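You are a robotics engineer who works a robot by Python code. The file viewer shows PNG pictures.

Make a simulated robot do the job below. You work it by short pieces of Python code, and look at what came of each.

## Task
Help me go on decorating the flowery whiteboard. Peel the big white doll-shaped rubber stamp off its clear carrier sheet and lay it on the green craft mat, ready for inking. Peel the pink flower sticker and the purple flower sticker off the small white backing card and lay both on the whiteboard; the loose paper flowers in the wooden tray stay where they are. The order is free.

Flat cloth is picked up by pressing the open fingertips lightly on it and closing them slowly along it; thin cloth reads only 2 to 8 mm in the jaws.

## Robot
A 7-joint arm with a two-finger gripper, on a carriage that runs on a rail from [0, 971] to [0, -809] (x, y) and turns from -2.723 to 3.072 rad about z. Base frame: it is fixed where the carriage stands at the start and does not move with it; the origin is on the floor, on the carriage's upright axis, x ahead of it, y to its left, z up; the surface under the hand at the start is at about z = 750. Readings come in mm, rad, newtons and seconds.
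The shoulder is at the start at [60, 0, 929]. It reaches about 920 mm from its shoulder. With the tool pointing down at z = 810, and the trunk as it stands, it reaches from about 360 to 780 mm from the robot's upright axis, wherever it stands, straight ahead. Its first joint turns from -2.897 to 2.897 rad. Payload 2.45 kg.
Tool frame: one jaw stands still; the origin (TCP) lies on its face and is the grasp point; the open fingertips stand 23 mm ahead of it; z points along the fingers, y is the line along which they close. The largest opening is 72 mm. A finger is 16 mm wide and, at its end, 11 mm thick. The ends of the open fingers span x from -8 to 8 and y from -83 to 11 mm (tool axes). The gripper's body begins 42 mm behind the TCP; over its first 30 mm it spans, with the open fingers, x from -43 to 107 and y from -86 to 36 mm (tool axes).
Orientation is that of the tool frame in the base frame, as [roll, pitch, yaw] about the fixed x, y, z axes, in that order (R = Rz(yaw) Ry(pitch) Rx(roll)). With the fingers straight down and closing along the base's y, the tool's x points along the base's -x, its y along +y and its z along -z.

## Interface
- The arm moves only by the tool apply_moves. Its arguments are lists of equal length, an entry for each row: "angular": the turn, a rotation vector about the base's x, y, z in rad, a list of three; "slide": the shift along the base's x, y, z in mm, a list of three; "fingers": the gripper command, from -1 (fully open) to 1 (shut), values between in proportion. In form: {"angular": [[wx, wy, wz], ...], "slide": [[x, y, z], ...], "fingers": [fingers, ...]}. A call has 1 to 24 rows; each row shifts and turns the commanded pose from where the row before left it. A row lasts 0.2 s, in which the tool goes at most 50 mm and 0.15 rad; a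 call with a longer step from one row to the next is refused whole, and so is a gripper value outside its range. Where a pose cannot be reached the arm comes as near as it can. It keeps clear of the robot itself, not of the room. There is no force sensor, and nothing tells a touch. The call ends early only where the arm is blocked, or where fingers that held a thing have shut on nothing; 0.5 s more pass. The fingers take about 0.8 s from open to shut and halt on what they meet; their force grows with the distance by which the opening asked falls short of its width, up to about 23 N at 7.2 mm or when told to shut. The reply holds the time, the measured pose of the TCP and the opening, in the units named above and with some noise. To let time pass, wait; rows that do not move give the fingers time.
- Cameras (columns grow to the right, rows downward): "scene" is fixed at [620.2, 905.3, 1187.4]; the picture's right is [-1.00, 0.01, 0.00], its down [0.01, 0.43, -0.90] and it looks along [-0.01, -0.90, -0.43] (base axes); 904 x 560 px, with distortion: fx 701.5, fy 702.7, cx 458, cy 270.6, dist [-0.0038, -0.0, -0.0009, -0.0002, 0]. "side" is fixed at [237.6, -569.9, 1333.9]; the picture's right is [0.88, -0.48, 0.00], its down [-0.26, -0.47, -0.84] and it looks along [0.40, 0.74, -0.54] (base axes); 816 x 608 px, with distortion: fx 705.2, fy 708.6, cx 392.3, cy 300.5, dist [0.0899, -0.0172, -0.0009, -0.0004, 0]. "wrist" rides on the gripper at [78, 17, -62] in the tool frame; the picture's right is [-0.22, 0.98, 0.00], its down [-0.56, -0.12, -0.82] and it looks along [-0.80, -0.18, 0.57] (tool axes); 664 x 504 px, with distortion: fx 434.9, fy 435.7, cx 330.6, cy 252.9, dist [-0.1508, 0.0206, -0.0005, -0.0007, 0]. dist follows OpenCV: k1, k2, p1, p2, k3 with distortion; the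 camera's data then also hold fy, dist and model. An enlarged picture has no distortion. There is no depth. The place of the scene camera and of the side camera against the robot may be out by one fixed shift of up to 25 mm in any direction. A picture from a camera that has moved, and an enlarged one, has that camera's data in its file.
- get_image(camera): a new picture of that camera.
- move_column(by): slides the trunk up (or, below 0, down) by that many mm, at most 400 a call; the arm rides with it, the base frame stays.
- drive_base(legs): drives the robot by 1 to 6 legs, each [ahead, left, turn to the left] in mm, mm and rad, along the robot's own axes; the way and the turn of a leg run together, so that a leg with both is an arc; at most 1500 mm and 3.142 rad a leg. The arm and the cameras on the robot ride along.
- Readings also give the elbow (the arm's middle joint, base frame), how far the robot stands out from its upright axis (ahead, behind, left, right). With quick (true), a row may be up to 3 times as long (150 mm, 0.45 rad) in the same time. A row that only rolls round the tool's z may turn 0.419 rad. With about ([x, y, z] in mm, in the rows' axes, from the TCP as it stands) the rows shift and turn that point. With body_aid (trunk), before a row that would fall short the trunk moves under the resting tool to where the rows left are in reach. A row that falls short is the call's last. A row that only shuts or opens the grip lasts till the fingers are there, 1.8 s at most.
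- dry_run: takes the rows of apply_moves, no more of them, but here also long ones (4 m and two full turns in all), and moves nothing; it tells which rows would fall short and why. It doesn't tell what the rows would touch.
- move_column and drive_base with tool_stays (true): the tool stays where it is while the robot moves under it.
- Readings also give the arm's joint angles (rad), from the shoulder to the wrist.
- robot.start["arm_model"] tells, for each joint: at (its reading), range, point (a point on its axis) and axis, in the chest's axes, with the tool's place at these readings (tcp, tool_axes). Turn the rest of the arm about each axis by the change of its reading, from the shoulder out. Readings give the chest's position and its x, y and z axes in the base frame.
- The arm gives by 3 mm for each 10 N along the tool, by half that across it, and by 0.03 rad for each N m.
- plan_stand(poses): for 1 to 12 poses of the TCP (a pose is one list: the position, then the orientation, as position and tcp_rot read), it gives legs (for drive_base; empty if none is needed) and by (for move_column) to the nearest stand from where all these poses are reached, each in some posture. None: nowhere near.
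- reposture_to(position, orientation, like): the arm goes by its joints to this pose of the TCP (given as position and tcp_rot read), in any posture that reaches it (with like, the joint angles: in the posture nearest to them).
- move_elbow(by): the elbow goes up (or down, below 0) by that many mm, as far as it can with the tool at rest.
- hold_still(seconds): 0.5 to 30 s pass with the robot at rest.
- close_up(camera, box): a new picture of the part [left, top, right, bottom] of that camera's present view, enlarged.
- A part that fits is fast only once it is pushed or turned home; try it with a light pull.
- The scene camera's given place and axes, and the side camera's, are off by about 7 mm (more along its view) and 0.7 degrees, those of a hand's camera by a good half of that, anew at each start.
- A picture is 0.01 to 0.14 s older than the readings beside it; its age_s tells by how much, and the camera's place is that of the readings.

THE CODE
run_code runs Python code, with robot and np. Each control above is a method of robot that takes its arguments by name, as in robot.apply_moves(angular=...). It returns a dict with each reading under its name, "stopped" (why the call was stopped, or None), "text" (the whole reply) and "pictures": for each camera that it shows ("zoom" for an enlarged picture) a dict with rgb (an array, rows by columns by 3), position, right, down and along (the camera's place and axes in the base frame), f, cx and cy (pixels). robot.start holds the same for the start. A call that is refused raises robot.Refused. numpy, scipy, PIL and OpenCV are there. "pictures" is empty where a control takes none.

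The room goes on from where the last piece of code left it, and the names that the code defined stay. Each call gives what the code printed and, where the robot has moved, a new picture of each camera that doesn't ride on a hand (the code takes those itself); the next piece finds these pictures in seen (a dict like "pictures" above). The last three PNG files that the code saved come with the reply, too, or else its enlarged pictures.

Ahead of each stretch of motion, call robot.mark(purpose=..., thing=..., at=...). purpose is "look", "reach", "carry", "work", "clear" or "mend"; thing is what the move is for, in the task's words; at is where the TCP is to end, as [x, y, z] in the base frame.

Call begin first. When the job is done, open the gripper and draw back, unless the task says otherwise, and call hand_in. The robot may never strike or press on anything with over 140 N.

Request:
begin()

```text
The code runs in /workdir/runs/start0.
clock: 0.0
position: [359.3, 310.3, 1014.2]
tcp_rot: [-3.14, 0.0, 3.141]
grip_width: 72.0
joint angles: [-0.449, 0.243, 0.422, 1.843, -0.466, 1.272, 0.56]
elbow: [168.6, 72.9, 1316.9]
trunk travel left (down, up): [-412.0, 178.0]
robot x, y, heading: [-1.1, -0.4, -0.002]
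stands out: [422.0, 228.0, 1181.0, 1019.0]
chest position: [0.1, -0.5, 928.4]
chest axes: [[1.0, 0.0, 0.0], [0.0, 1.0, 0.0], [0.0, 0.0, 1.0]]
at 0 s; pictures: scene, side
```

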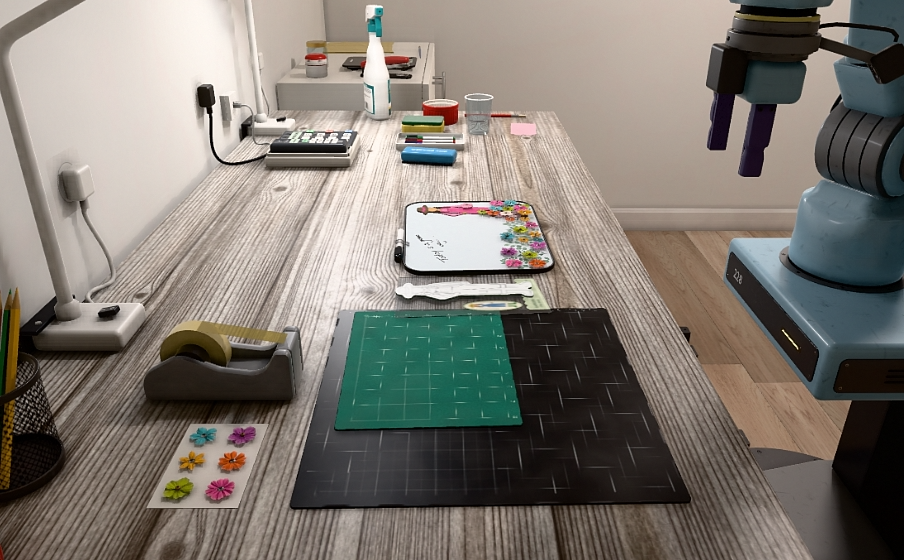

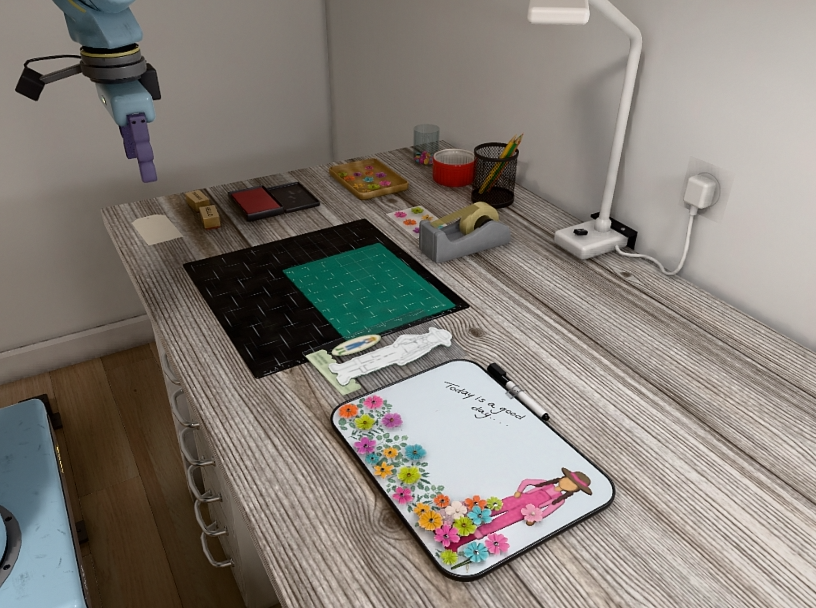

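```python
from PIL import Image
import cv2
print(robot.start.keys())
print(robot.start['arm_model'])
def save(p,name):
    Image.fromarray(p['rgb']).save(name)
r=robot.close_up(camera='scene',box=[380,250,570,340]); z1=r['pictures']['zoom']; save(z1,'a.png')
print({k:v for k,v in z1.items() if k!='rgb'}, z1['rgb'].shape)
r=robot.close_up(camera='side',box=[295,305,465,410]); z2=r['pictures']['zoom']; save(z2,'b.png')
r=robot.close_up(camera='scene',box=[130,410,290,520]); z3=r['pictures']['zoom']; save(z3,'c.png')
print(r['text'])
```

```text
dict_keys(['stopped', 'text', 'clock', 'position', 'tcp_rot', 'grip_width', 'joint angles', 'elbow', 'trunk travel left (down, up)', 'robot x, y, heading', 'stands out', 'chest position', 'chest axes', 'pictures', 'arm_model'])
{'at': [-0.44925, 0.24208, 0.42307, 1.84237, -0.4653, 1.27165, 0.56043], 'range': [[-2.86234, 2.86234], [-1.46608, 2.05949], [-2.56563, 2.56563], [0.03491, 2.56563], [-2.86234, 2.86234], [-2.86234, 2.86234], [-3.00197, 3.00197]], 'point': [[60.0, 0.0, -168.4], [60.0, 0.0, 0.0], [86.3, 12.7, 118.2], [171.4, 71.2, 385.7], [241.5, 155.2, 370.4], [360.2, 309.2, 266.6], [360.2, 309.2, 196.6]], 'axis': [[0.0, 0.0, -1.0], [-0.4343, 0.9008, 0.0], [0.216, 0.1041, 0.9708], [-0.755, 0.6483, 0.0984], [0.5385, 0.6987, -0.471], [-0.4603, 0.7336, -0.5], [0.0, 0.0002, -1.0]], 'slides': [False, False, False, False, False, False, False], 'tcp': [360.2, 309.2, 85.0], 'tool_axes': [[-1.0, 0.0, 0.0], [0.0, 1.0, 0.0002], [0.0, 0.0002, -1.0]]}
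{'position': array([ 620.2,  905.3, 1187.4]), 'right': array([-0.9999,  0.0144,  0.    ]), 'down': array([ 0.0061,  0.4261, -0.9046]), 'along': array([-0.013 , -0.9045, -0.4262]), 'f': 3336.9, 'cx': 370.9, 'cy': 166.1, 'age_s': 0.024} (564, 904, 3)
5.11 times; it has an f, cx and cy of its own
at 0 s; pictures: a.png, b.png, c.png
```

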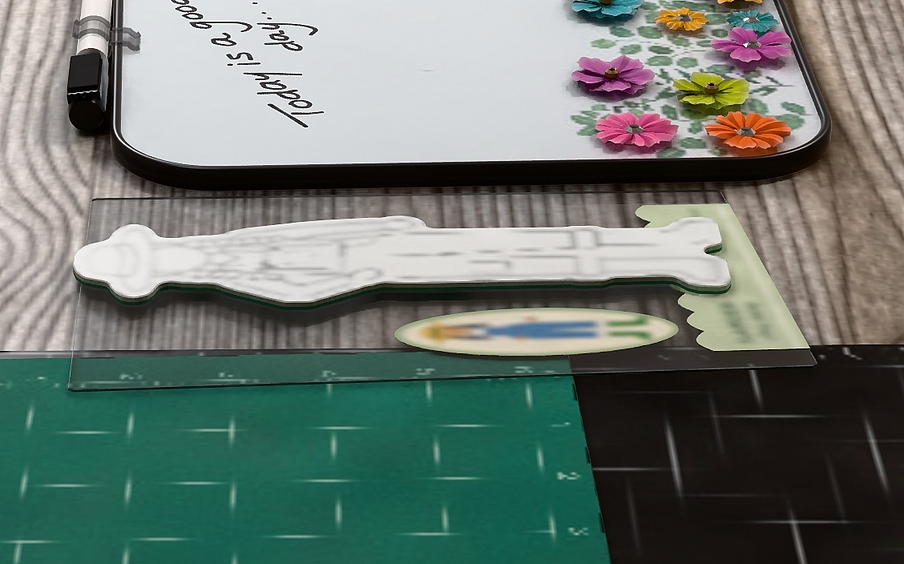

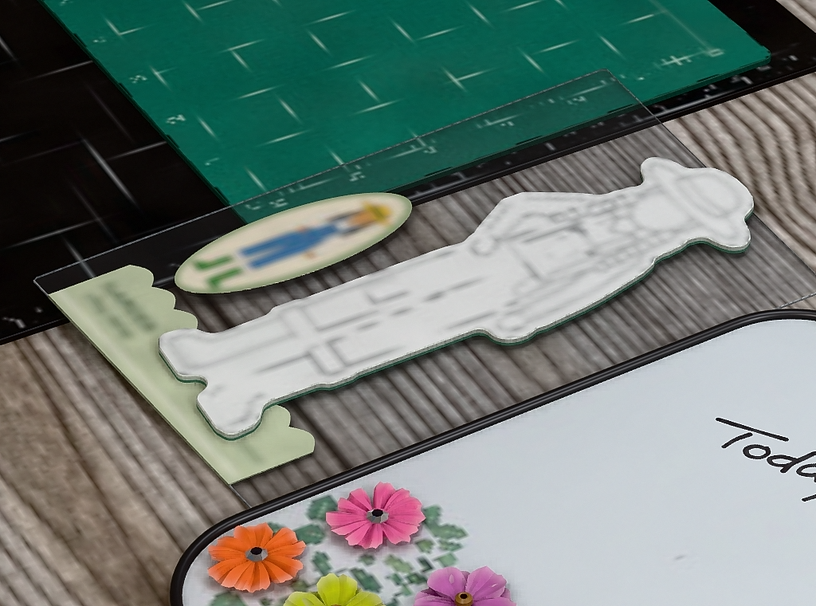

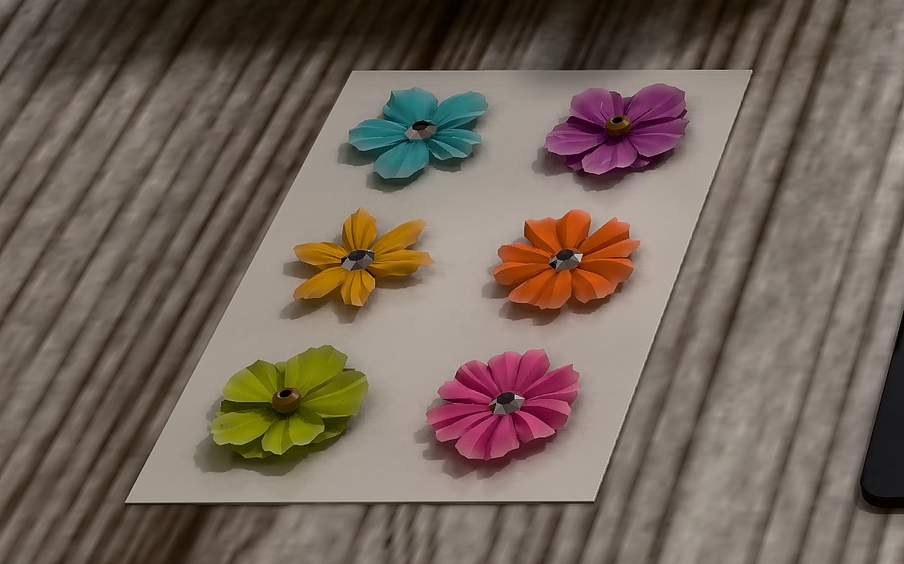

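```python
r=robot.close_up(camera='side',box=[370,180,530,280]); z4=r['pictures']['zoom']; save(z4,'a.png')
r=robot.get_image(camera='wrist'); w0=r['pictures']['wrist']; save(w0,'b.png')
print({k:v for k,v in w0.items() if k!='rgb'})
S0=robot.start['pictures']['scene']; D0=robot.start['pictures']['side']
print({k:v for k,v in S0.items() if k!='rgb'});print({k:v for k,v in D0.items() if k!='rgb'})
r=robot.close_up(camera='side',box=[310,340,630,590]); z5=r['pictures']['zoom']; save(z5,'c.png')
```

```text
{'position': array([ 282.5,  324.8, 1075.5]), 'right': array([ 2.176e-01,  9.760e-01, -9.000e-04]), 'down': array([ 0.5593, -0.1239,  0.8196]), 'along': array([ 0.7999, -0.1788, -0.5728]), 'f': 434.9, 'cx': 330.6, 'cy': 252.9, 'fy': 435.7, 'dist': array([-0.1508,  0.0206, -0.0005, -0.0007,  0.    ]), 'model': 'radial', 'age_s': 0.028}
{'position': array([ 620.2,  905.3, 1187.4]), 'right': array([-0.9999,  0.0144,  0.    ]), 'down': array([ 0.0061,  0.4261, -0.9046]), 'along': array([-0.013 , -0.9045, -0.4262]), 'f': 701.5, 'cx': 458.0, 'cy': 270.6, 'fy': 702.7, 'dist': array([-0.0038, -0.    , -0.0009, -0.0002,  0.    ]), 'model': 'radial', 'age_s': 0.024}
{'position': array([ 237.6, -569.9, 1333.9]), 'right': array([ 0.8778, -0.479 ,  0.    ]), 'down': array([-0.2592, -0.475 , -0.8409]), 'along': array([ 0.4028,  0.7382, -0.5411]), 'f': 705.2, 'cx': 392.3, 'cy': 300.5, 'fy': 708.6, 'dist': array([ 0.0899, -0.0172, -0.0009, -0.0004,  0.    ]), 'model': 'radial', 'age_s': 0.038}
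at 0 s; pictures: a.png, b.png, c.png
```

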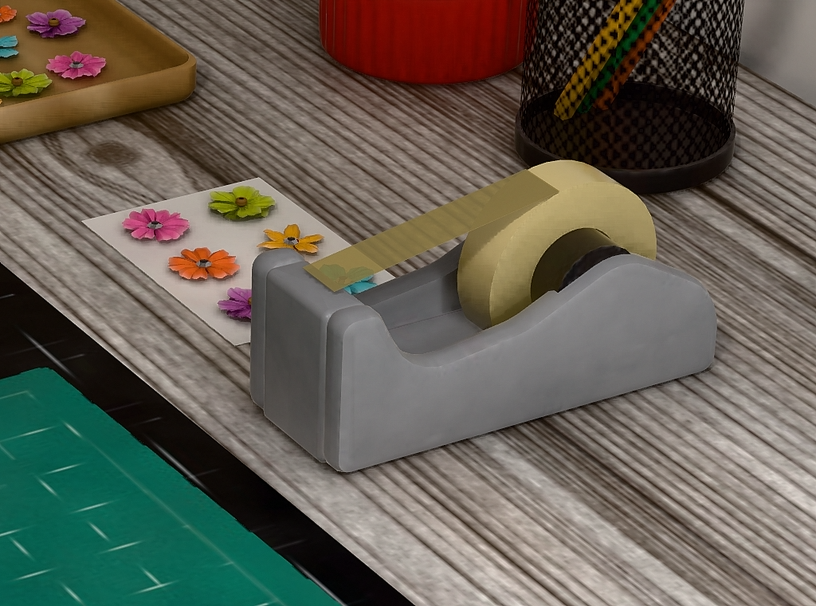

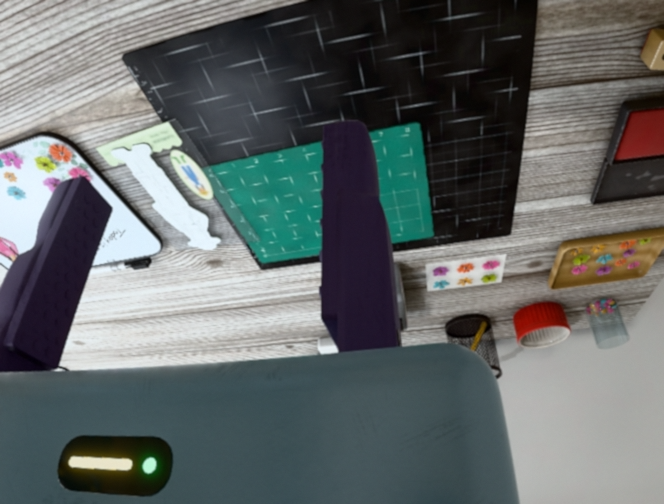

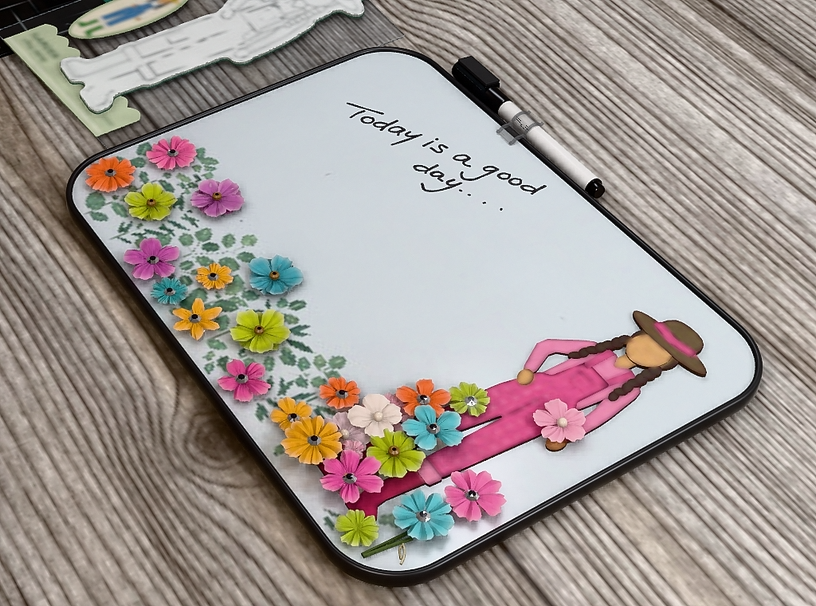

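```python
def ray(p,uv):
    f=p['f']; fy=p.get('fy',f)
    K=np.array([[f,0,p['cx']],[0,fy,p['cy']],[0,0,1.]])
    d=np.array(p.get('dist',np.zeros(5)),float)
    xy=cv2.undistortPointsIter(np.array([[uv]],float),K,d,None,None,(cv2.TERM_CRITERIA_COUNT|cv2.TERM_CRITERIA_EPS,50,1e-9))[0,0]
    v=xy[0]*np.array(p['right'])+xy[1]*np.array(p['down'])+np.array(p['along'])
    return np.array(p['position'],float),v/np.linalg.norm(v)
def onz(p,uv,z):
    o,v=ray(p,uv); return o+v*(z-o[2])/v[2]
def tri(*obs):
    A=np.zeros((3,3));b=np.zeros(3);rs=[]
    for p,uv in obs:
        o,v=ray(p,uv);M=np.eye(3)-np.outer(v,v);A+=M;b+=M@o;rs.append((o,M))
    x=np.linalg.solve(A,b)
    return x.round(1),[round(float(np.linalg.norm(M@(x-o))),1) for o,M in rs]
np.set_printoptions(suppress=True,precision=3)
r=robot.close_up(camera='wrist',box=[85,110,275,270]); z6=r['pictures']['zoom']; save(z6,'a.png')
r=robot.close_up(camera='wrist',box=[410,220,530,310]); z7=r['pictures']['zoom']; save(z7,'b.png')
r=robot.close_up(camera='scene',box=[670,70,820,190]); z8=r['pictures']['zoom']; save(z8,'c.png')
print('pink',tri((z3,(506,400)),(z4,(156,223))))
print('orange',tri((z3,(566,257)),(z4,(204,263))))
print('cardcorner',tri((z3,(594,501)),(z4,(82,220))))
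print('cardcorner',tri((z3,(126,502)),(z4,(259,178))))
print('sheet corner',tri((z1,(817,364)),(z2,(34,278))))
print('sheet corner',tri((z1,(69,389)),(z2,(607,69))))
print('pink wb',tri((z1,(634,128)),(z2,(377,514))))
print('orange wb',tri((z1,(746,130)),(z2,(257,552))))
```

```text
pink (array([811.7, 447.4, 769.6]), [2.1, 2.1])
orange (array([811.5, 412.3, 769.3]), [2.3, 2.3])
cardcorner (array([792.3, 467.3, 766.7]), [2.1, 2.1])
cardcorner (array([866.4, 467.3, 767.1]), [2.5, 2.5])
sheet corner (array([492.4, 144.4, 771. ]), [0.9, 0.9])
sheet corner (array([684.9, 158.3, 772.1]), [1.9, 1.9])
pink wb (array([528.2,   7. , 775.7]), [1.2, 1.2])
orange wb (array([495.4,   8.5, 775.7]), [0.8, 0.8])
at 0 s; pictures: a.png, b.png, c.png
```

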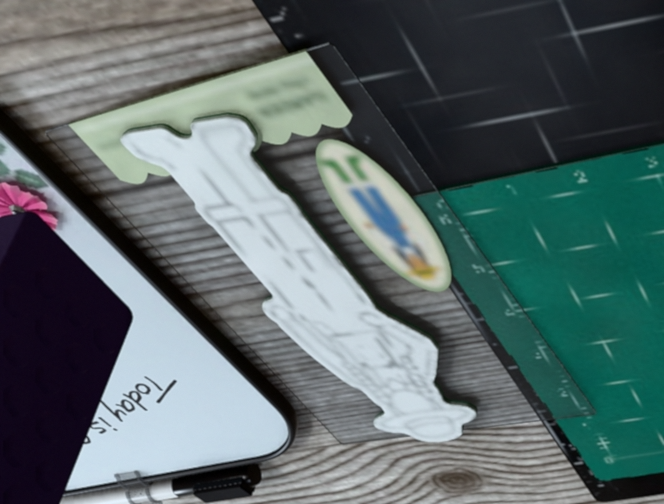

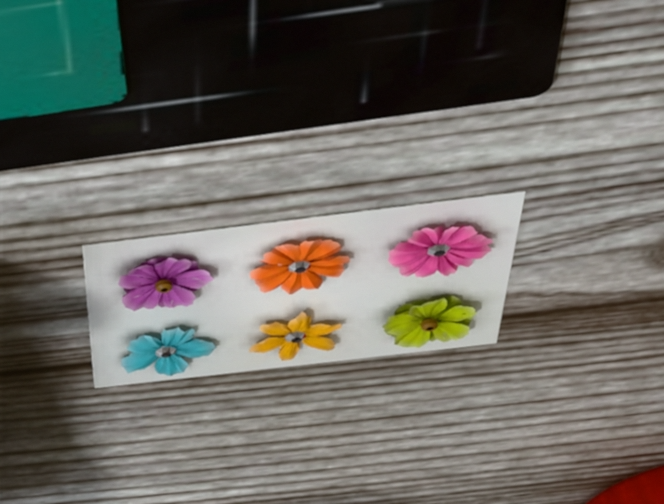

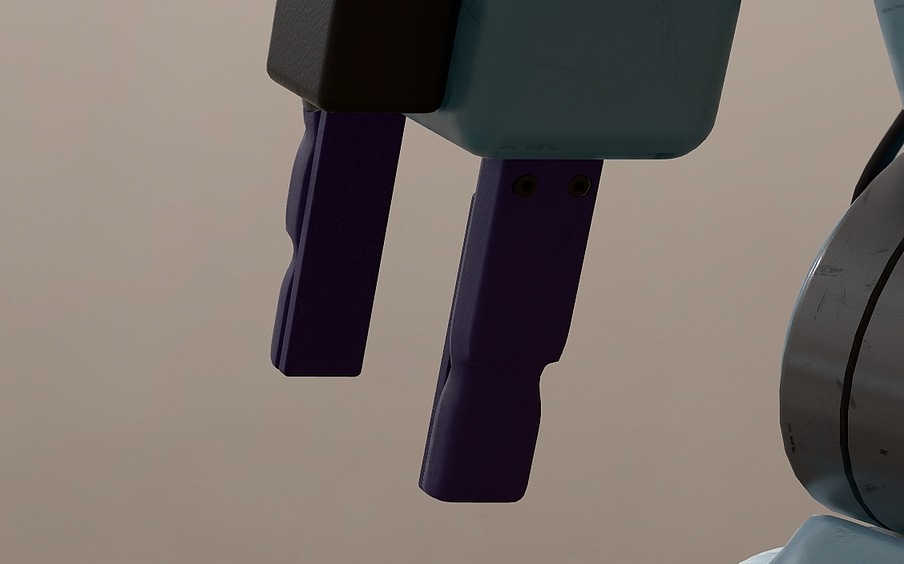

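```python
r=robot.close_up(camera='side',box=[80,90,210,190]); z9=r['pictures']['zoom']; save(z9,'a.png')
def proj(p,X):
    X=np.atleast_2d(np.array(X,float))-np.array(p['position'])
    x=X@np.array(p['right']);y=X@np.array(p['down']);z=X@np.array(p['along'])
    x=x/z;y=y/z
    if 'dist' in p:
        k1,k2,p1,p2,k3=p['dist'];r2=x*x+y*y;s=1+k1*r2+k2*r2*r2
        x,y=x*s+2*p1*x*y+p2*(r2+2*x*x),y*s+p1*(r2+2*y*y)+2*p2*x*y
    return np.c_[x*p['f']+p['cx'],y*p.get('fy',p['f'])+p['cy']]
T=np.array(robot.start['position'])
tips=[T+[sx*8,y,-23] for y in (11,0,-72,-83) for sx in (1,-1)]
print(proj(z8,tips));print(proj(z9,tips));print(proj(w0,tips))
print('pink',tri((z3,(506,400)),(z7,(438,250))),tri((z4,(156,223)),(z7,(438,250))))
for uv in [(525,192),(497,343),(94,387),(82,245)]: print(onz(z7,uv,751))
for uv in [(329,43),(595,413),(338,443),(45,132)]: print(onz(z6,uv,753))
r=robot.close_up(camera='side',box=[170,200,490,390]); z10=r['pictures']['zoom']; save(z10,'b.png')
r=robot.close_up(camera='scene',box=[270,280,710,530]); z11=r['pictures']['zoom']; save(z11,'c.png')
```

```text
[[411.826 551.058]
 [497.255 550.667]
 [390.096 532.523]
 [474.173 532.144]
 [263.334 424.395]
 [339.518 424.084]
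 [246.044 409.646]
 [321.151 409.344]]
[[387.047 451.543]
 [307.775 465.808]
 [398.892 469.549]
 [318.977 484.077]
 [482.119 596.059]
 [397.72  612.505]
 [495.777 616.821]
 [410.649 633.593]]
[[386.462 174.248]
 [378.538 128.187]
 [346.555 180.29 ]
 [334.212 135.622]
 [120.725 217.929]
 [ 89.661 183.632]
 [ 92.744 223.039]
 [ 60.512 190.239]]
pink (array([817.8, 432.7, 752.4]), [4.7, 4.7]) (array([798.1, 432.1, 769.1]), [8.3, 8.3])
[789.137 453.14  751.   ]
[864.282 453.948 751.   ]
[864.916 344.23  751.   ]
[789.575 343.948 751.   ]
[492.195 131.455 753.   ]
[686.641 144.975 753.   ]
[683.141  28.194 753.   ]
[503.716  23.904 753.   ]
at 0 s; pictures: a.png, b.png, c.png
```

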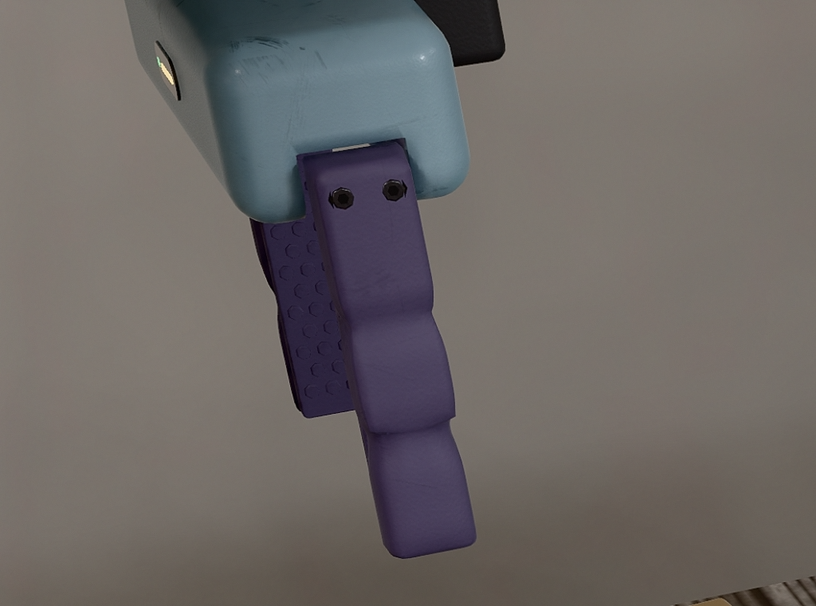

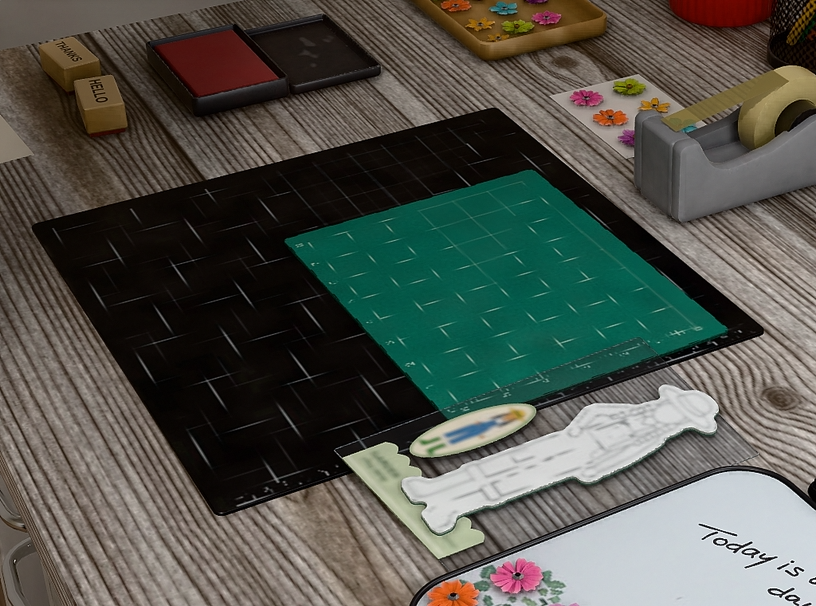

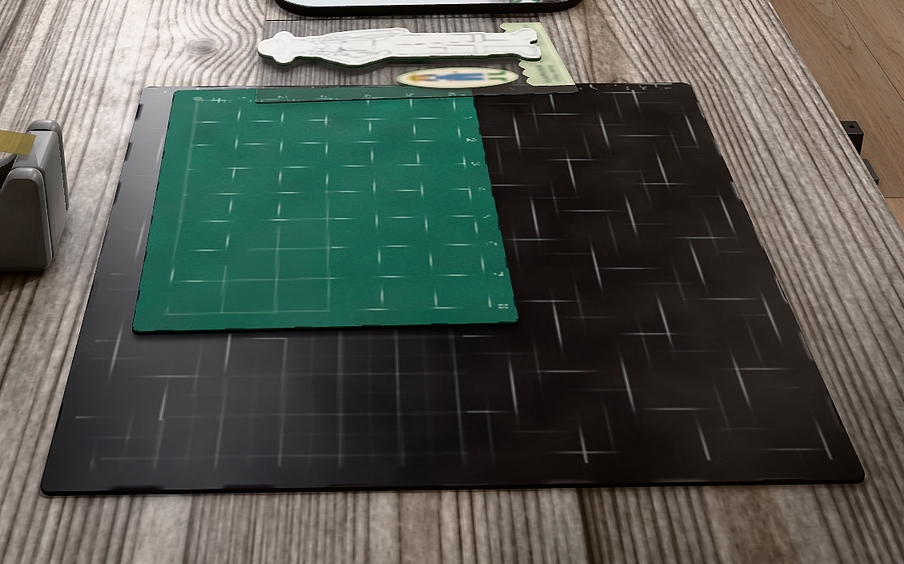

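```python
r=robot.close_up(camera='wrist',box=[290,105,410,195]); z12=r['pictures']['zoom']; save(z12,'a.png')
r=robot.close_up(camera='wrist',box=[20,160,140,250]); z13=r['pictures']['zoom']; save(z13,'b.png')
print(proj(z12,tips));print(proj(z13,tips))
r=robot.close_up(camera='scene',box=[130,300,320,440]); z14=r['pictures']['zoom']; save(z14,'c.png')
```

```text
[[  528.382   389.679]
 [  487.061   134.347]
 [  310.47    423.793]
 [  243.584   177.324]
 [ -954.997   621.9  ]
 [-1150.98    423.487]
 [-1126.849   648.803]
 [-1337.854   456.474]]
[[1820.057  129.8  ]
 [1785.1    -86.208]
 [1635.707  158.66 ]
 [1579.122  -49.85 ]
 [ 565.137  326.256]
 [ 399.338  158.401]
 [ 419.753  349.016]
 [ 241.246  186.307]]
at 0 s; pictures: a.png, b.png, c.png
```

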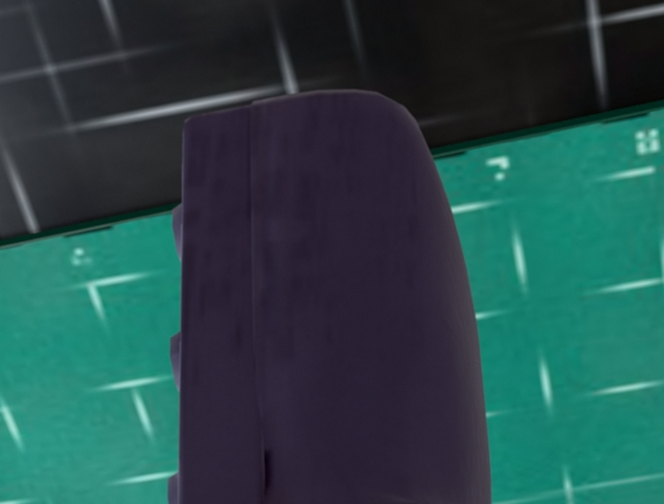

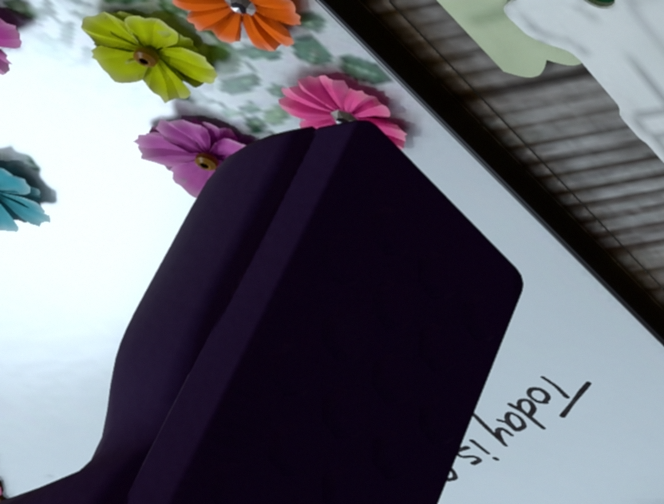

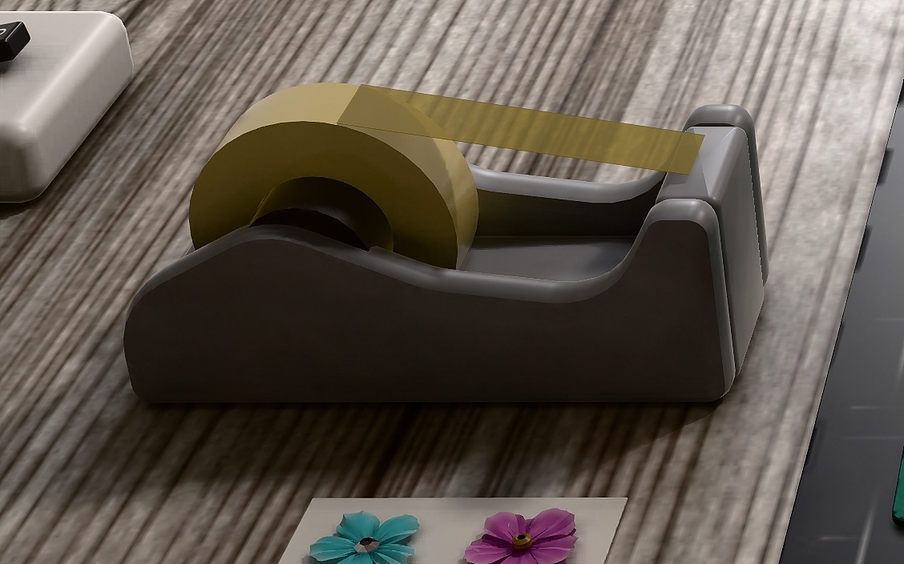

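```python
from scipy.optimize import least_squares
from scipy.spatial.transform import Rotation as Rot
def Rtool(rpy): return Rot.from_euler('xyz',rpy).as_matrix()
R0=Rtool(robot.start['tcp_rot'])
for p in (z1,z3,z8,z11,z14,S0): p['cam']='scene'
for p in (z2,z4,z5,z9,z10,D0): p['cam']='side'
for p in (w0,z6,z7,z12,z13): p['cam']='wrist'; p['Rt']=R0
def corr(p,c):
    q=dict(p)
    if p['cam']=='wrist':
        Rt=p['Rt']; dp=Rt@c[15:18]; dR=Rot.from_rotvec(Rt@c[18:21]).as_matrix()
    else:
        i=3 if p['cam']=='scene' else 9
        dp=c[0:3]+c[i:i+3]; dR=Rot.from_rotvec(c[i+3:i+6]).as_matrix()
    q['position']=np.array(p['position'])+dp
    for k in('right','down','along'): q[k]=dR@np.array(p[k])
    return q
OBS={
'C1':[(z3,(594,501)),(z4,(82,220)),(z7,(525,192))],
'C2':[(z3,(126,502)),(z4,(259,178)),(z7,(497,343))],
'C3':[(z3,(351,71)),(z7,(94,387))],
'C4':[(z3,(752,70)),(z7,(82,245)),(z4,(235,345))],
'pink':[(z3,(506,398)),(z4,(156,222)),(z7,(438,252))],
'orange':[(z3,(566,255)),(z4,(204,261)),(z7,(299,269))],
'yellow':[(z3,(358,255)),(z4,(291,237)),(z7,(294,340))],
'green':[(z3,(286,394)),(z4,(241,199)),(z7,(429,327))],
'purple':[(z3,(618,120)),(z7,(164,289))],
'blue':[(z3,(421,125)),(z7,(166,354))],
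'S1':[(z1,(817,364)),(z2,(34,278)),(z6,(329,43))],
'S2':[(z1,(69,389)),(z2,(607,69)),(z6,(595,413))],
'S3':[(z1,(92,199)),(z6,(338,443))],
'L1':[(z1,(810,351)),(z2,(48,294)),(z6,(305,52))],
'L2':[(z1,(729,204)),(z2,(230,484)),(z6,(68,125))],
'wbpink':[(z1,(634,127)),(z2,(377,513))],
'wborange':[(z1,(746,129)),(z2,(257,551))],
'wbgreen':[(z1,(711,85)),(z5,(150,200)),(z13,(143,59))],
'wbpurple':[(z1,(612,70)),(z2,(464,596)),(z13,(204,163))],
}
KN=[ # known 3D points
(z12,(184,117),T+R0@[8,0,23],4),(z13,(526,281),T+R0@[-8,-72,23],4),(z13,(368,117),T+R0@[8,-72,23],4),
(z8,(284,377),T+R0@[-8,-72,23],3),(z8,(361,377),T+R0@[8,-72,23],3),(z9,(303,418),T+R0@[8,0,23],3),
(z8,(417,487),T+R0@[-8,0,23],5),(z8,(482,503),T+R0@[0,10,23],5),(z9,(435,553),T+R0@[0,-82,23],5)]
PRI=np.r_[[15]*3,[4]*3,[.008]*3,[4]*3,[.008]*3,[2.5]*3,[.005]*3]
def angres(p,uv,X):
    return (proj(p,X)[0]-np.array(uv))
def BA(zprior=None):
    names=list(OBS)
    x0=np.r_[np.zeros(21),np.concatenate([tri(*OBS[n])[0] for n in names])]
    def f(x):
        c=x[:21];P=x[21:].reshape(-1,3);res=[c/PRI];cache={}
        def C(p):
            if id(p) not in cache: cache[id(p)]=corr(p,c)
            return cache[id(p)]
        for n,X in zip(names,P):
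            for p,uv in OBS[n]: res.append(angres(C(p),uv,X)/p.get('sig',2.0))
        for p,uv,X,s in KN: res.append(angres(C(p),uv,X)/s)
        zc=np.array([P[names.index(k),2] for k in('C1','C2','C3','C4')]); res.append((zc-zc.mean())/0.1)
        if zprior: res.append([(zc.mean()-zprior[0])/zprior[1]])
        return np.concatenate(res)
    s=least_squares(f,x0,x_scale='jac')
    cov=np.linalg.inv(s.jac.T@s.jac); sd=np.sqrt(np.diag(cov))
    return s.x[:21],dict(zip(names,s.x[21:].reshape(-1,3))),dict(zip(names,sd[21:].reshape(-1,3))),s
CAL,P,SD,s=BA()
print(CAL,s.cost,len(s.fun))
for n in P: print(n,P[n].round(1),SD[n].round(1))
```

```text
[ -4.08  -11.82   -7.215  -1.474  -1.968  -1.893   0.008   0.001   0.005
   1.184   1.128   1.38   -0.004  -0.     -0.002  -1.33    2.408  -3.36
  -0.002   0.      0.001] 10.707560474460474 145
C1 [790.9 456.  754.1] [2.  1.8 1.8]
C2 [865.5 456.1 754.1] [2.3 2.  1.8]
C3 [866.2 346.6 754.1] [2.3 1.9 1.8]
C4 [791.2 346.6 754.1] [2.  1.7 1.8]
pink [810.4 436.  756.9] [2.1 1.9 1.8]
orange [810.3 401.2 757. ] [2.1 1.8 1.8]
yellow [846.2 401.2 757.4] [2.2 1.9 1.9]
green [846.2 436.2 758.1] [2.2 1.9 1.9]
purple [810.4 366.4 758.3] [2.1 1.8 1.8]
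blue [846.3 366.6 757.5] [2.2 1.9 1.9]
S1 [491.8 135.8 758.1] [1.  1.2 1.2]
S2 [684.4 149.  758.7] [1.6 1.6 1.5]
S3 [686.6  29.  753.6] [1.7 2.1 1.8]
L1 [492.7 127.5 757.8] [1.  1.2 1.2]
L2 [504.   35.1 754.5] [1.1 1.5 1.3]
wbpink [528.2  -1.  762. ] [1.3 1.7 1.4]
wborange [495.4   0.6 762.1] [1.2 1.6 1.3]
wbgreen [502.8 -27.8 763.3] [1.2 1.7 1.4]
wbpurple [532.1 -39.2 763.1] [1.3 1.7 1.4]
at 0 s; pictures: none, as the robot has not moved
```

```python
def ortho(p,x0,x1,y0,y1,z,s=4,grid=10):
    q=corr(p,CAL)
    # image: up = +x, left = +y
    H=int((x1-x0)*s);W=int((y1-y0)*s)
    xs=x1-(np.arange(H)+.5)/s; ys=y1-(np.arange(W)+.5)/s
    X,Y=np.meshgrid(xs,ys,indexing='ij')
    Z=z(X,Y) if callable(z) else np.full_like(X,z)
    uv=proj(q,np.c_[X.ravel(),Y.ravel(),Z.ravel()]).reshape(H,W,2).astype(np.float32)
    im=cv2.remap(p['rgb'],uv[...,0],uv[...,1],cv2.INTER_CUBIC).copy()
    if grid:
        ov=im.copy()
        for x in np.arange(np.ceil(x0/grid)*grid,x1,grid):
            v=int((x1-x)*s);cv2.line(ov,(0,v),(W,v),(255,0,0),1);cv2.putText(im,str(int(x)),(0,v),0,.35,(255,255,0),1);cv2.putText(ov,str(int(x)),(0,v),0,.35,(255,255,0),1)
        for y in np.arange(np.ceil(y0/grid)*grid,y1,grid):
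            u=int((y1-y)*s);cv2.line(ov,(u,0),(u,H),(255,0,0),1);cv2.putText(im,str(int(y)),(u,10),0,.35,(255,255,0),1);cv2.putText(ov,str(int(y)),(u,10),0,.35,(255,255,0),1)
        im=cv2.addWeighted(im,.7,ov,.3,0)
    return im
C=lambda p:corr(p,CAL)
print('crotch',tri((C(z1),(704,251)),(C(z2),(207,381)),(C(z6),(190,137))))
print('cuff',tri((C(z1),(583,250)),(C(z2),(312,333))))
ims=[ortho(p,480,700,10,160,761) for p in (z1,z2,z6)]
Image.fromarray(np.hstack(ims)).save('a.png')
ims=[ortho(p,780,880,330,470,756,s=5) for p in (z3,z7)]
Image.fromarray(np.hstack(ims)).save('b.png')
Image.fromarray(np.vstack([ortho(D0,380,950,-330,620,754,s=1.2,grid=50),ortho(S0,380,950,-330,620,754,s=1.2,grid=50)])).save('c.png')
for uv in [(140,402),(725,402),(768,285)]: print('disp',onz(C(z14),uv,753.5))
print('disp',onz(C(z4),(345,472),753.5),onz(C(z4),(712,368),753.5))
print('tape end',tri((C(z14),(704,135)),(C(z4),(333,292))),tri((C(z14),(690,174)),(C(z4),(303,268))),tri((C(z14),(361,85)),(C(z4),(559,192))),tri((C(z14),(337,124)),(C(z4),(526,170))))
```

```text
crotch (array([515. ,  72.6, 757.9]), [0.6, 0.4, 0.5])
cuff (array([548.1,  74.8, 759.9]), [0.4, 0.4])
disp [922.575 306.79  753.5  ]
disp [775.9   307.854 753.5  ]
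disp [775.027 255.595 753.5  ]
disp [779.126 256.858 753.5  ] [923.903 257.416 753.5  ]
tape end (array([782.4, 272.6, 810. ]), [0.4, 0.4]) (array([782.2, 291.1, 810. ]), [0.0, 0.0]) (array([866.8, 272.8, 825. ]), [0.2, 0.2]) (array([866.7, 291.6, 824.9]), [0.1, 0.1])
at 0 s; pictures: a.png, b.png, c.png
```

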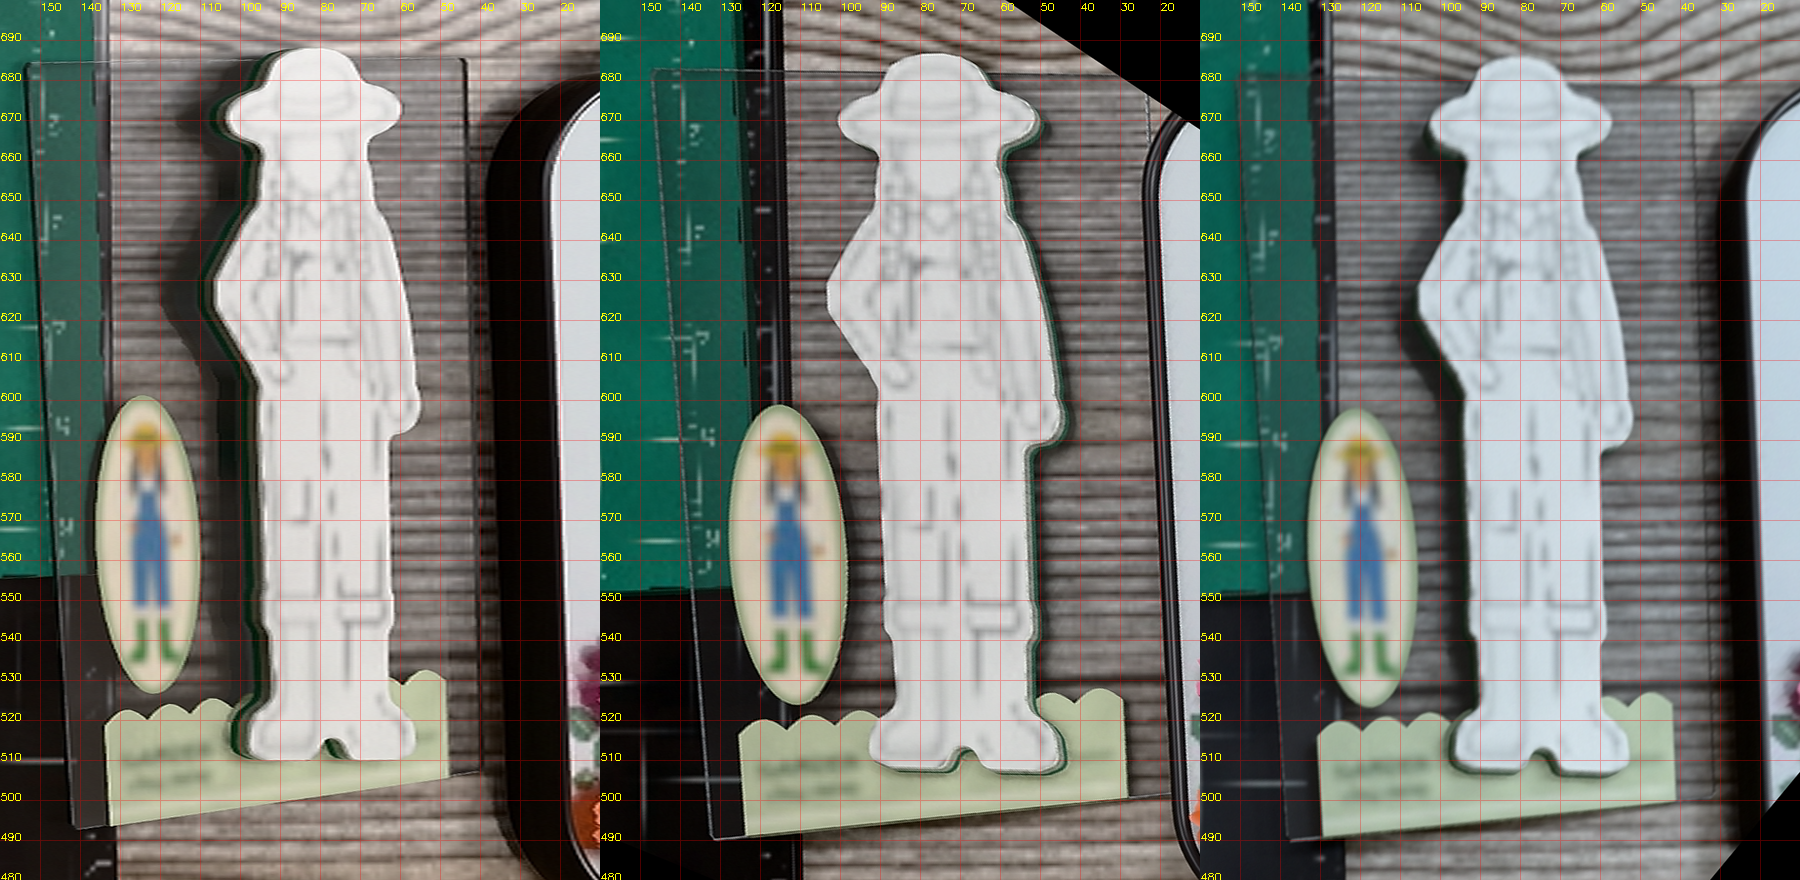

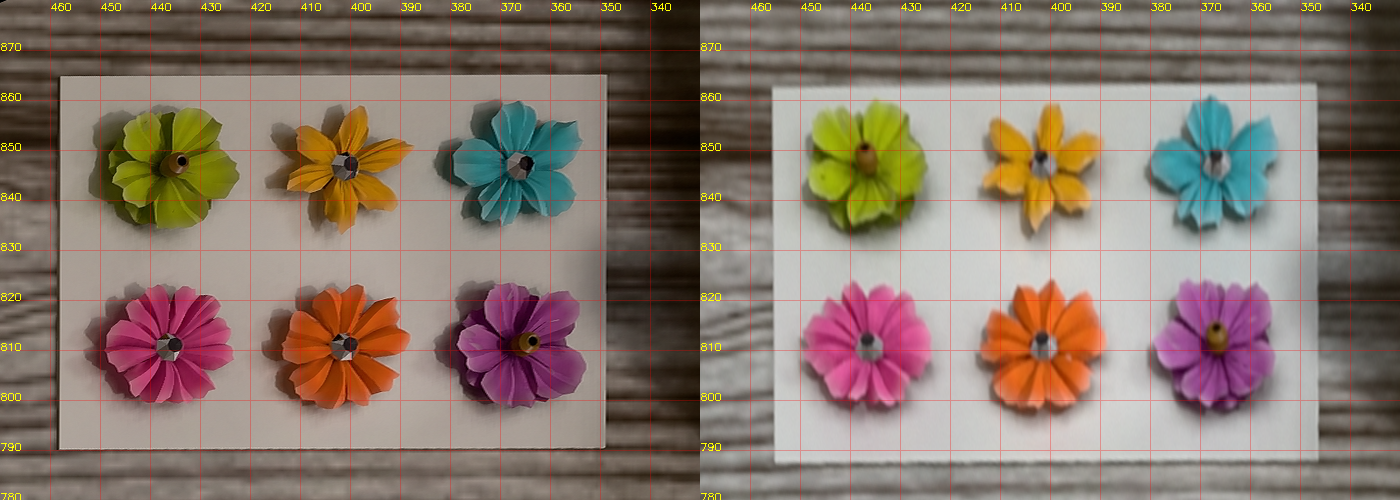

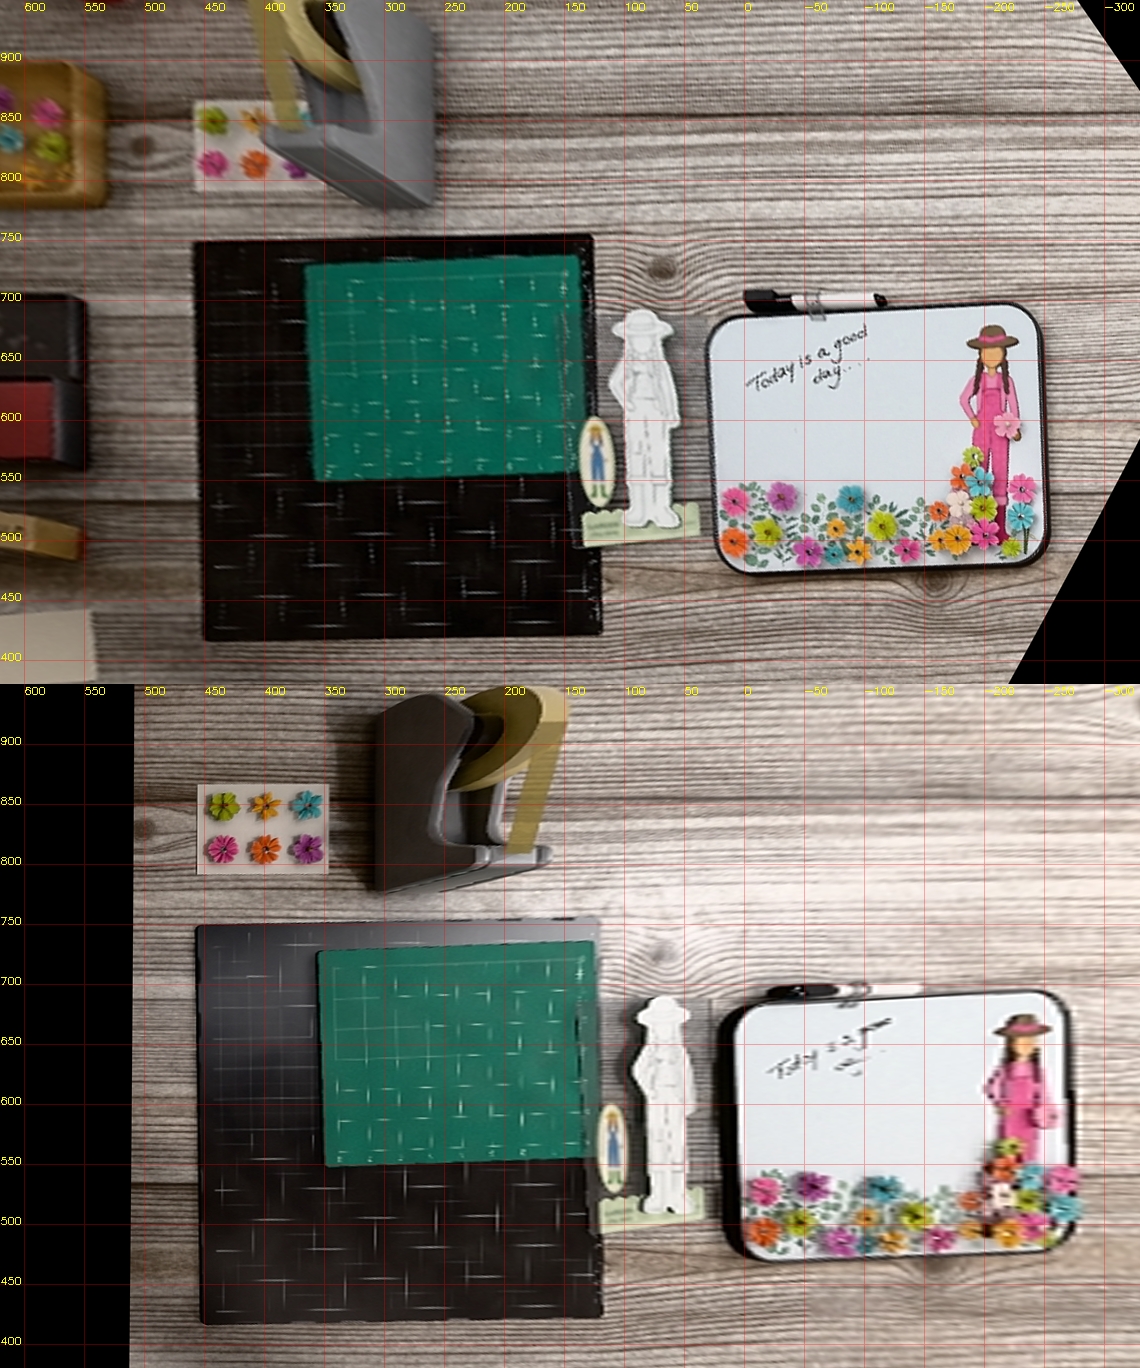

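```python
Rdown=np.diag([-1.,1,-1])
def Rg(yaw_deg,lean=0,roll=0):
    # yaw about base z from default; lean about tool y (tool z toward tool +x); roll about tool x
    return Rot.from_euler('z',yaw_deg,degrees=True).as_matrix()@Rdown@Rot.from_euler('y',lean,degrees=True).as_matrix()@Rot.from_euler('x',roll,degrees=True).as_matrix()
def pose(p,R): return [float(v) for v in p]+[float(v) for v in Rot.from_matrix(R).as_euler('xyz')]
def flower_tcp(c,R,gap=13.5,xo=0):
    return np.array(c)+R@[-xo,gap,-23]
for nm,c in (('purple',[810.4,366.4,755]),('pink',[810.4,436,755])):
  for yaw,sg in ((45,-1),(135,1),(-45,-1)):
    for t in (4,6,8,10,12,14,16,18):
        R=Rg(yaw,sg*t); p=flower_tcp(c,R)
        r=robot.plan_stand(poses=[pose(p,R)])
        if r.get('legs') is not None:
            print(nm,yaw,t,p.round(1),'wrist',(p-181.6*R[:,2]).round(0),r['text'][:200].replace('\n',' | ')); break
print(Rg(45)[:,:2].T,Rg(135)[:,:2].T)
```

```text
purple 45 18 [795.8 370.9 776.9] wrist [756. 331. 950.] legs: [[-0.1, 300.2, 0.0]] | by: 0.0
purple 135 18 [795.8 361.9 776.9] wrist [756. 402. 950.] legs: [[-0.1, 375.2, 0.0]] | by: 0.0
pink 45 18 [795.8 440.5 776.9] wrist [756. 401. 950.] legs: [[-0.1, 375.2, 0.0]] | by: 0.0
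pink 135 18 [795.8 431.5 776.9] wrist [756. 471. 950.] legs: [[-0.1, 450.0, 0.0]] | by: 0.0
[[-0.707 -0.707  0.   ]
 [-0.707  0.707  0.   ]] [[ 0.707 -0.707  0.   ]
 [-0.707 -0.707  0.   ]]
at 0 s; pictures: scene, side
```

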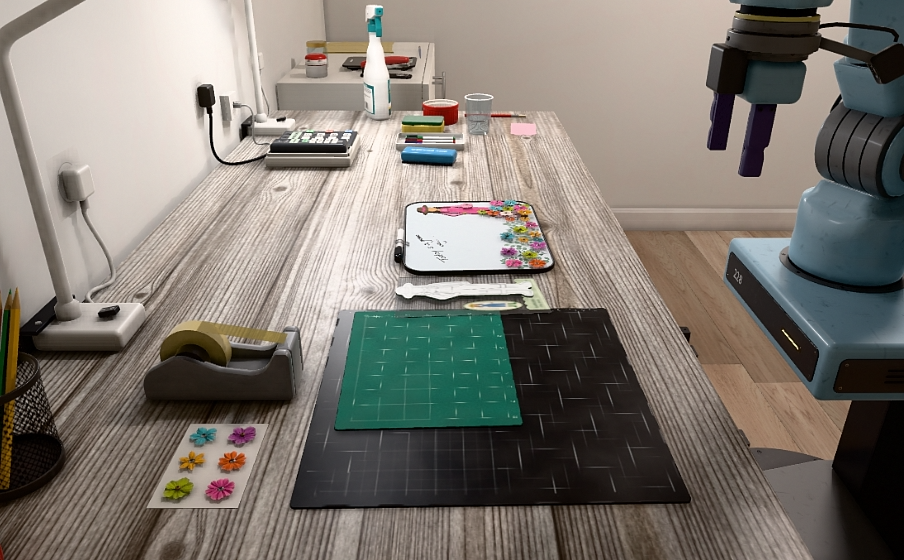

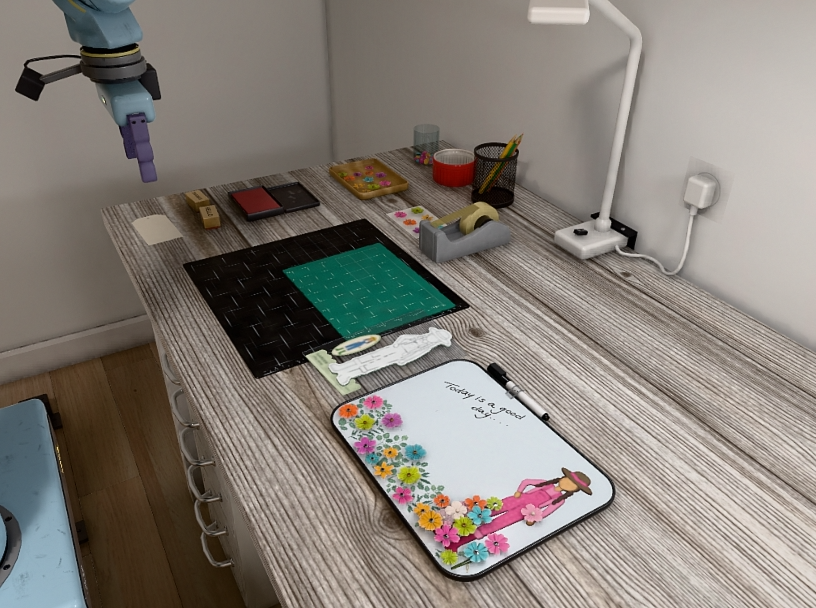

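```python
cur=robot.start
def dry(p,R,p0=None,Rs=None):
    p0=np.array(cur['position']);Rs=Rtool(cur['tcp_rot'])
    w=Rot.from_matrix(R@Rs.T).as_rotvec()
    return robot.dry_run(angular=[w.tolist()],slide=[(np.array(p)-p0).tolist()],fingers=[-1])
for yaw,sg in ((45,-1),(135,1)):
    for t in (4,6,8,10,12):
        R=Rg(yaw,sg*t); p=flower_tcp([810.4,0,753],R)
        r=dry(p,R); print(yaw,t,(p-181.6*R[:,2]).round(0),r['text'].replace('\n',' | ')[:400])
```

```text
45 4 [791.  -1. 957.] every row is in reach
45 6 [786.  -6. 956.] every row is in reach
45 8 [781. -11. 956.] every row is in reach
45 10 [776. -16. 954.] every row is in reach
45 12 [771. -21. 953.] every row is in reach
135 4 [791.   1. 957.] every row is in reach
135 6 [786.   6. 956.] every row is in reach
135 8 [781.  11. 956.] every row is in reach
135 10 [776.  16. 954.] every row is in reach
135 12 [771.  21. 953.] every row is in reach
at 0 s; pictures: scene, side
```

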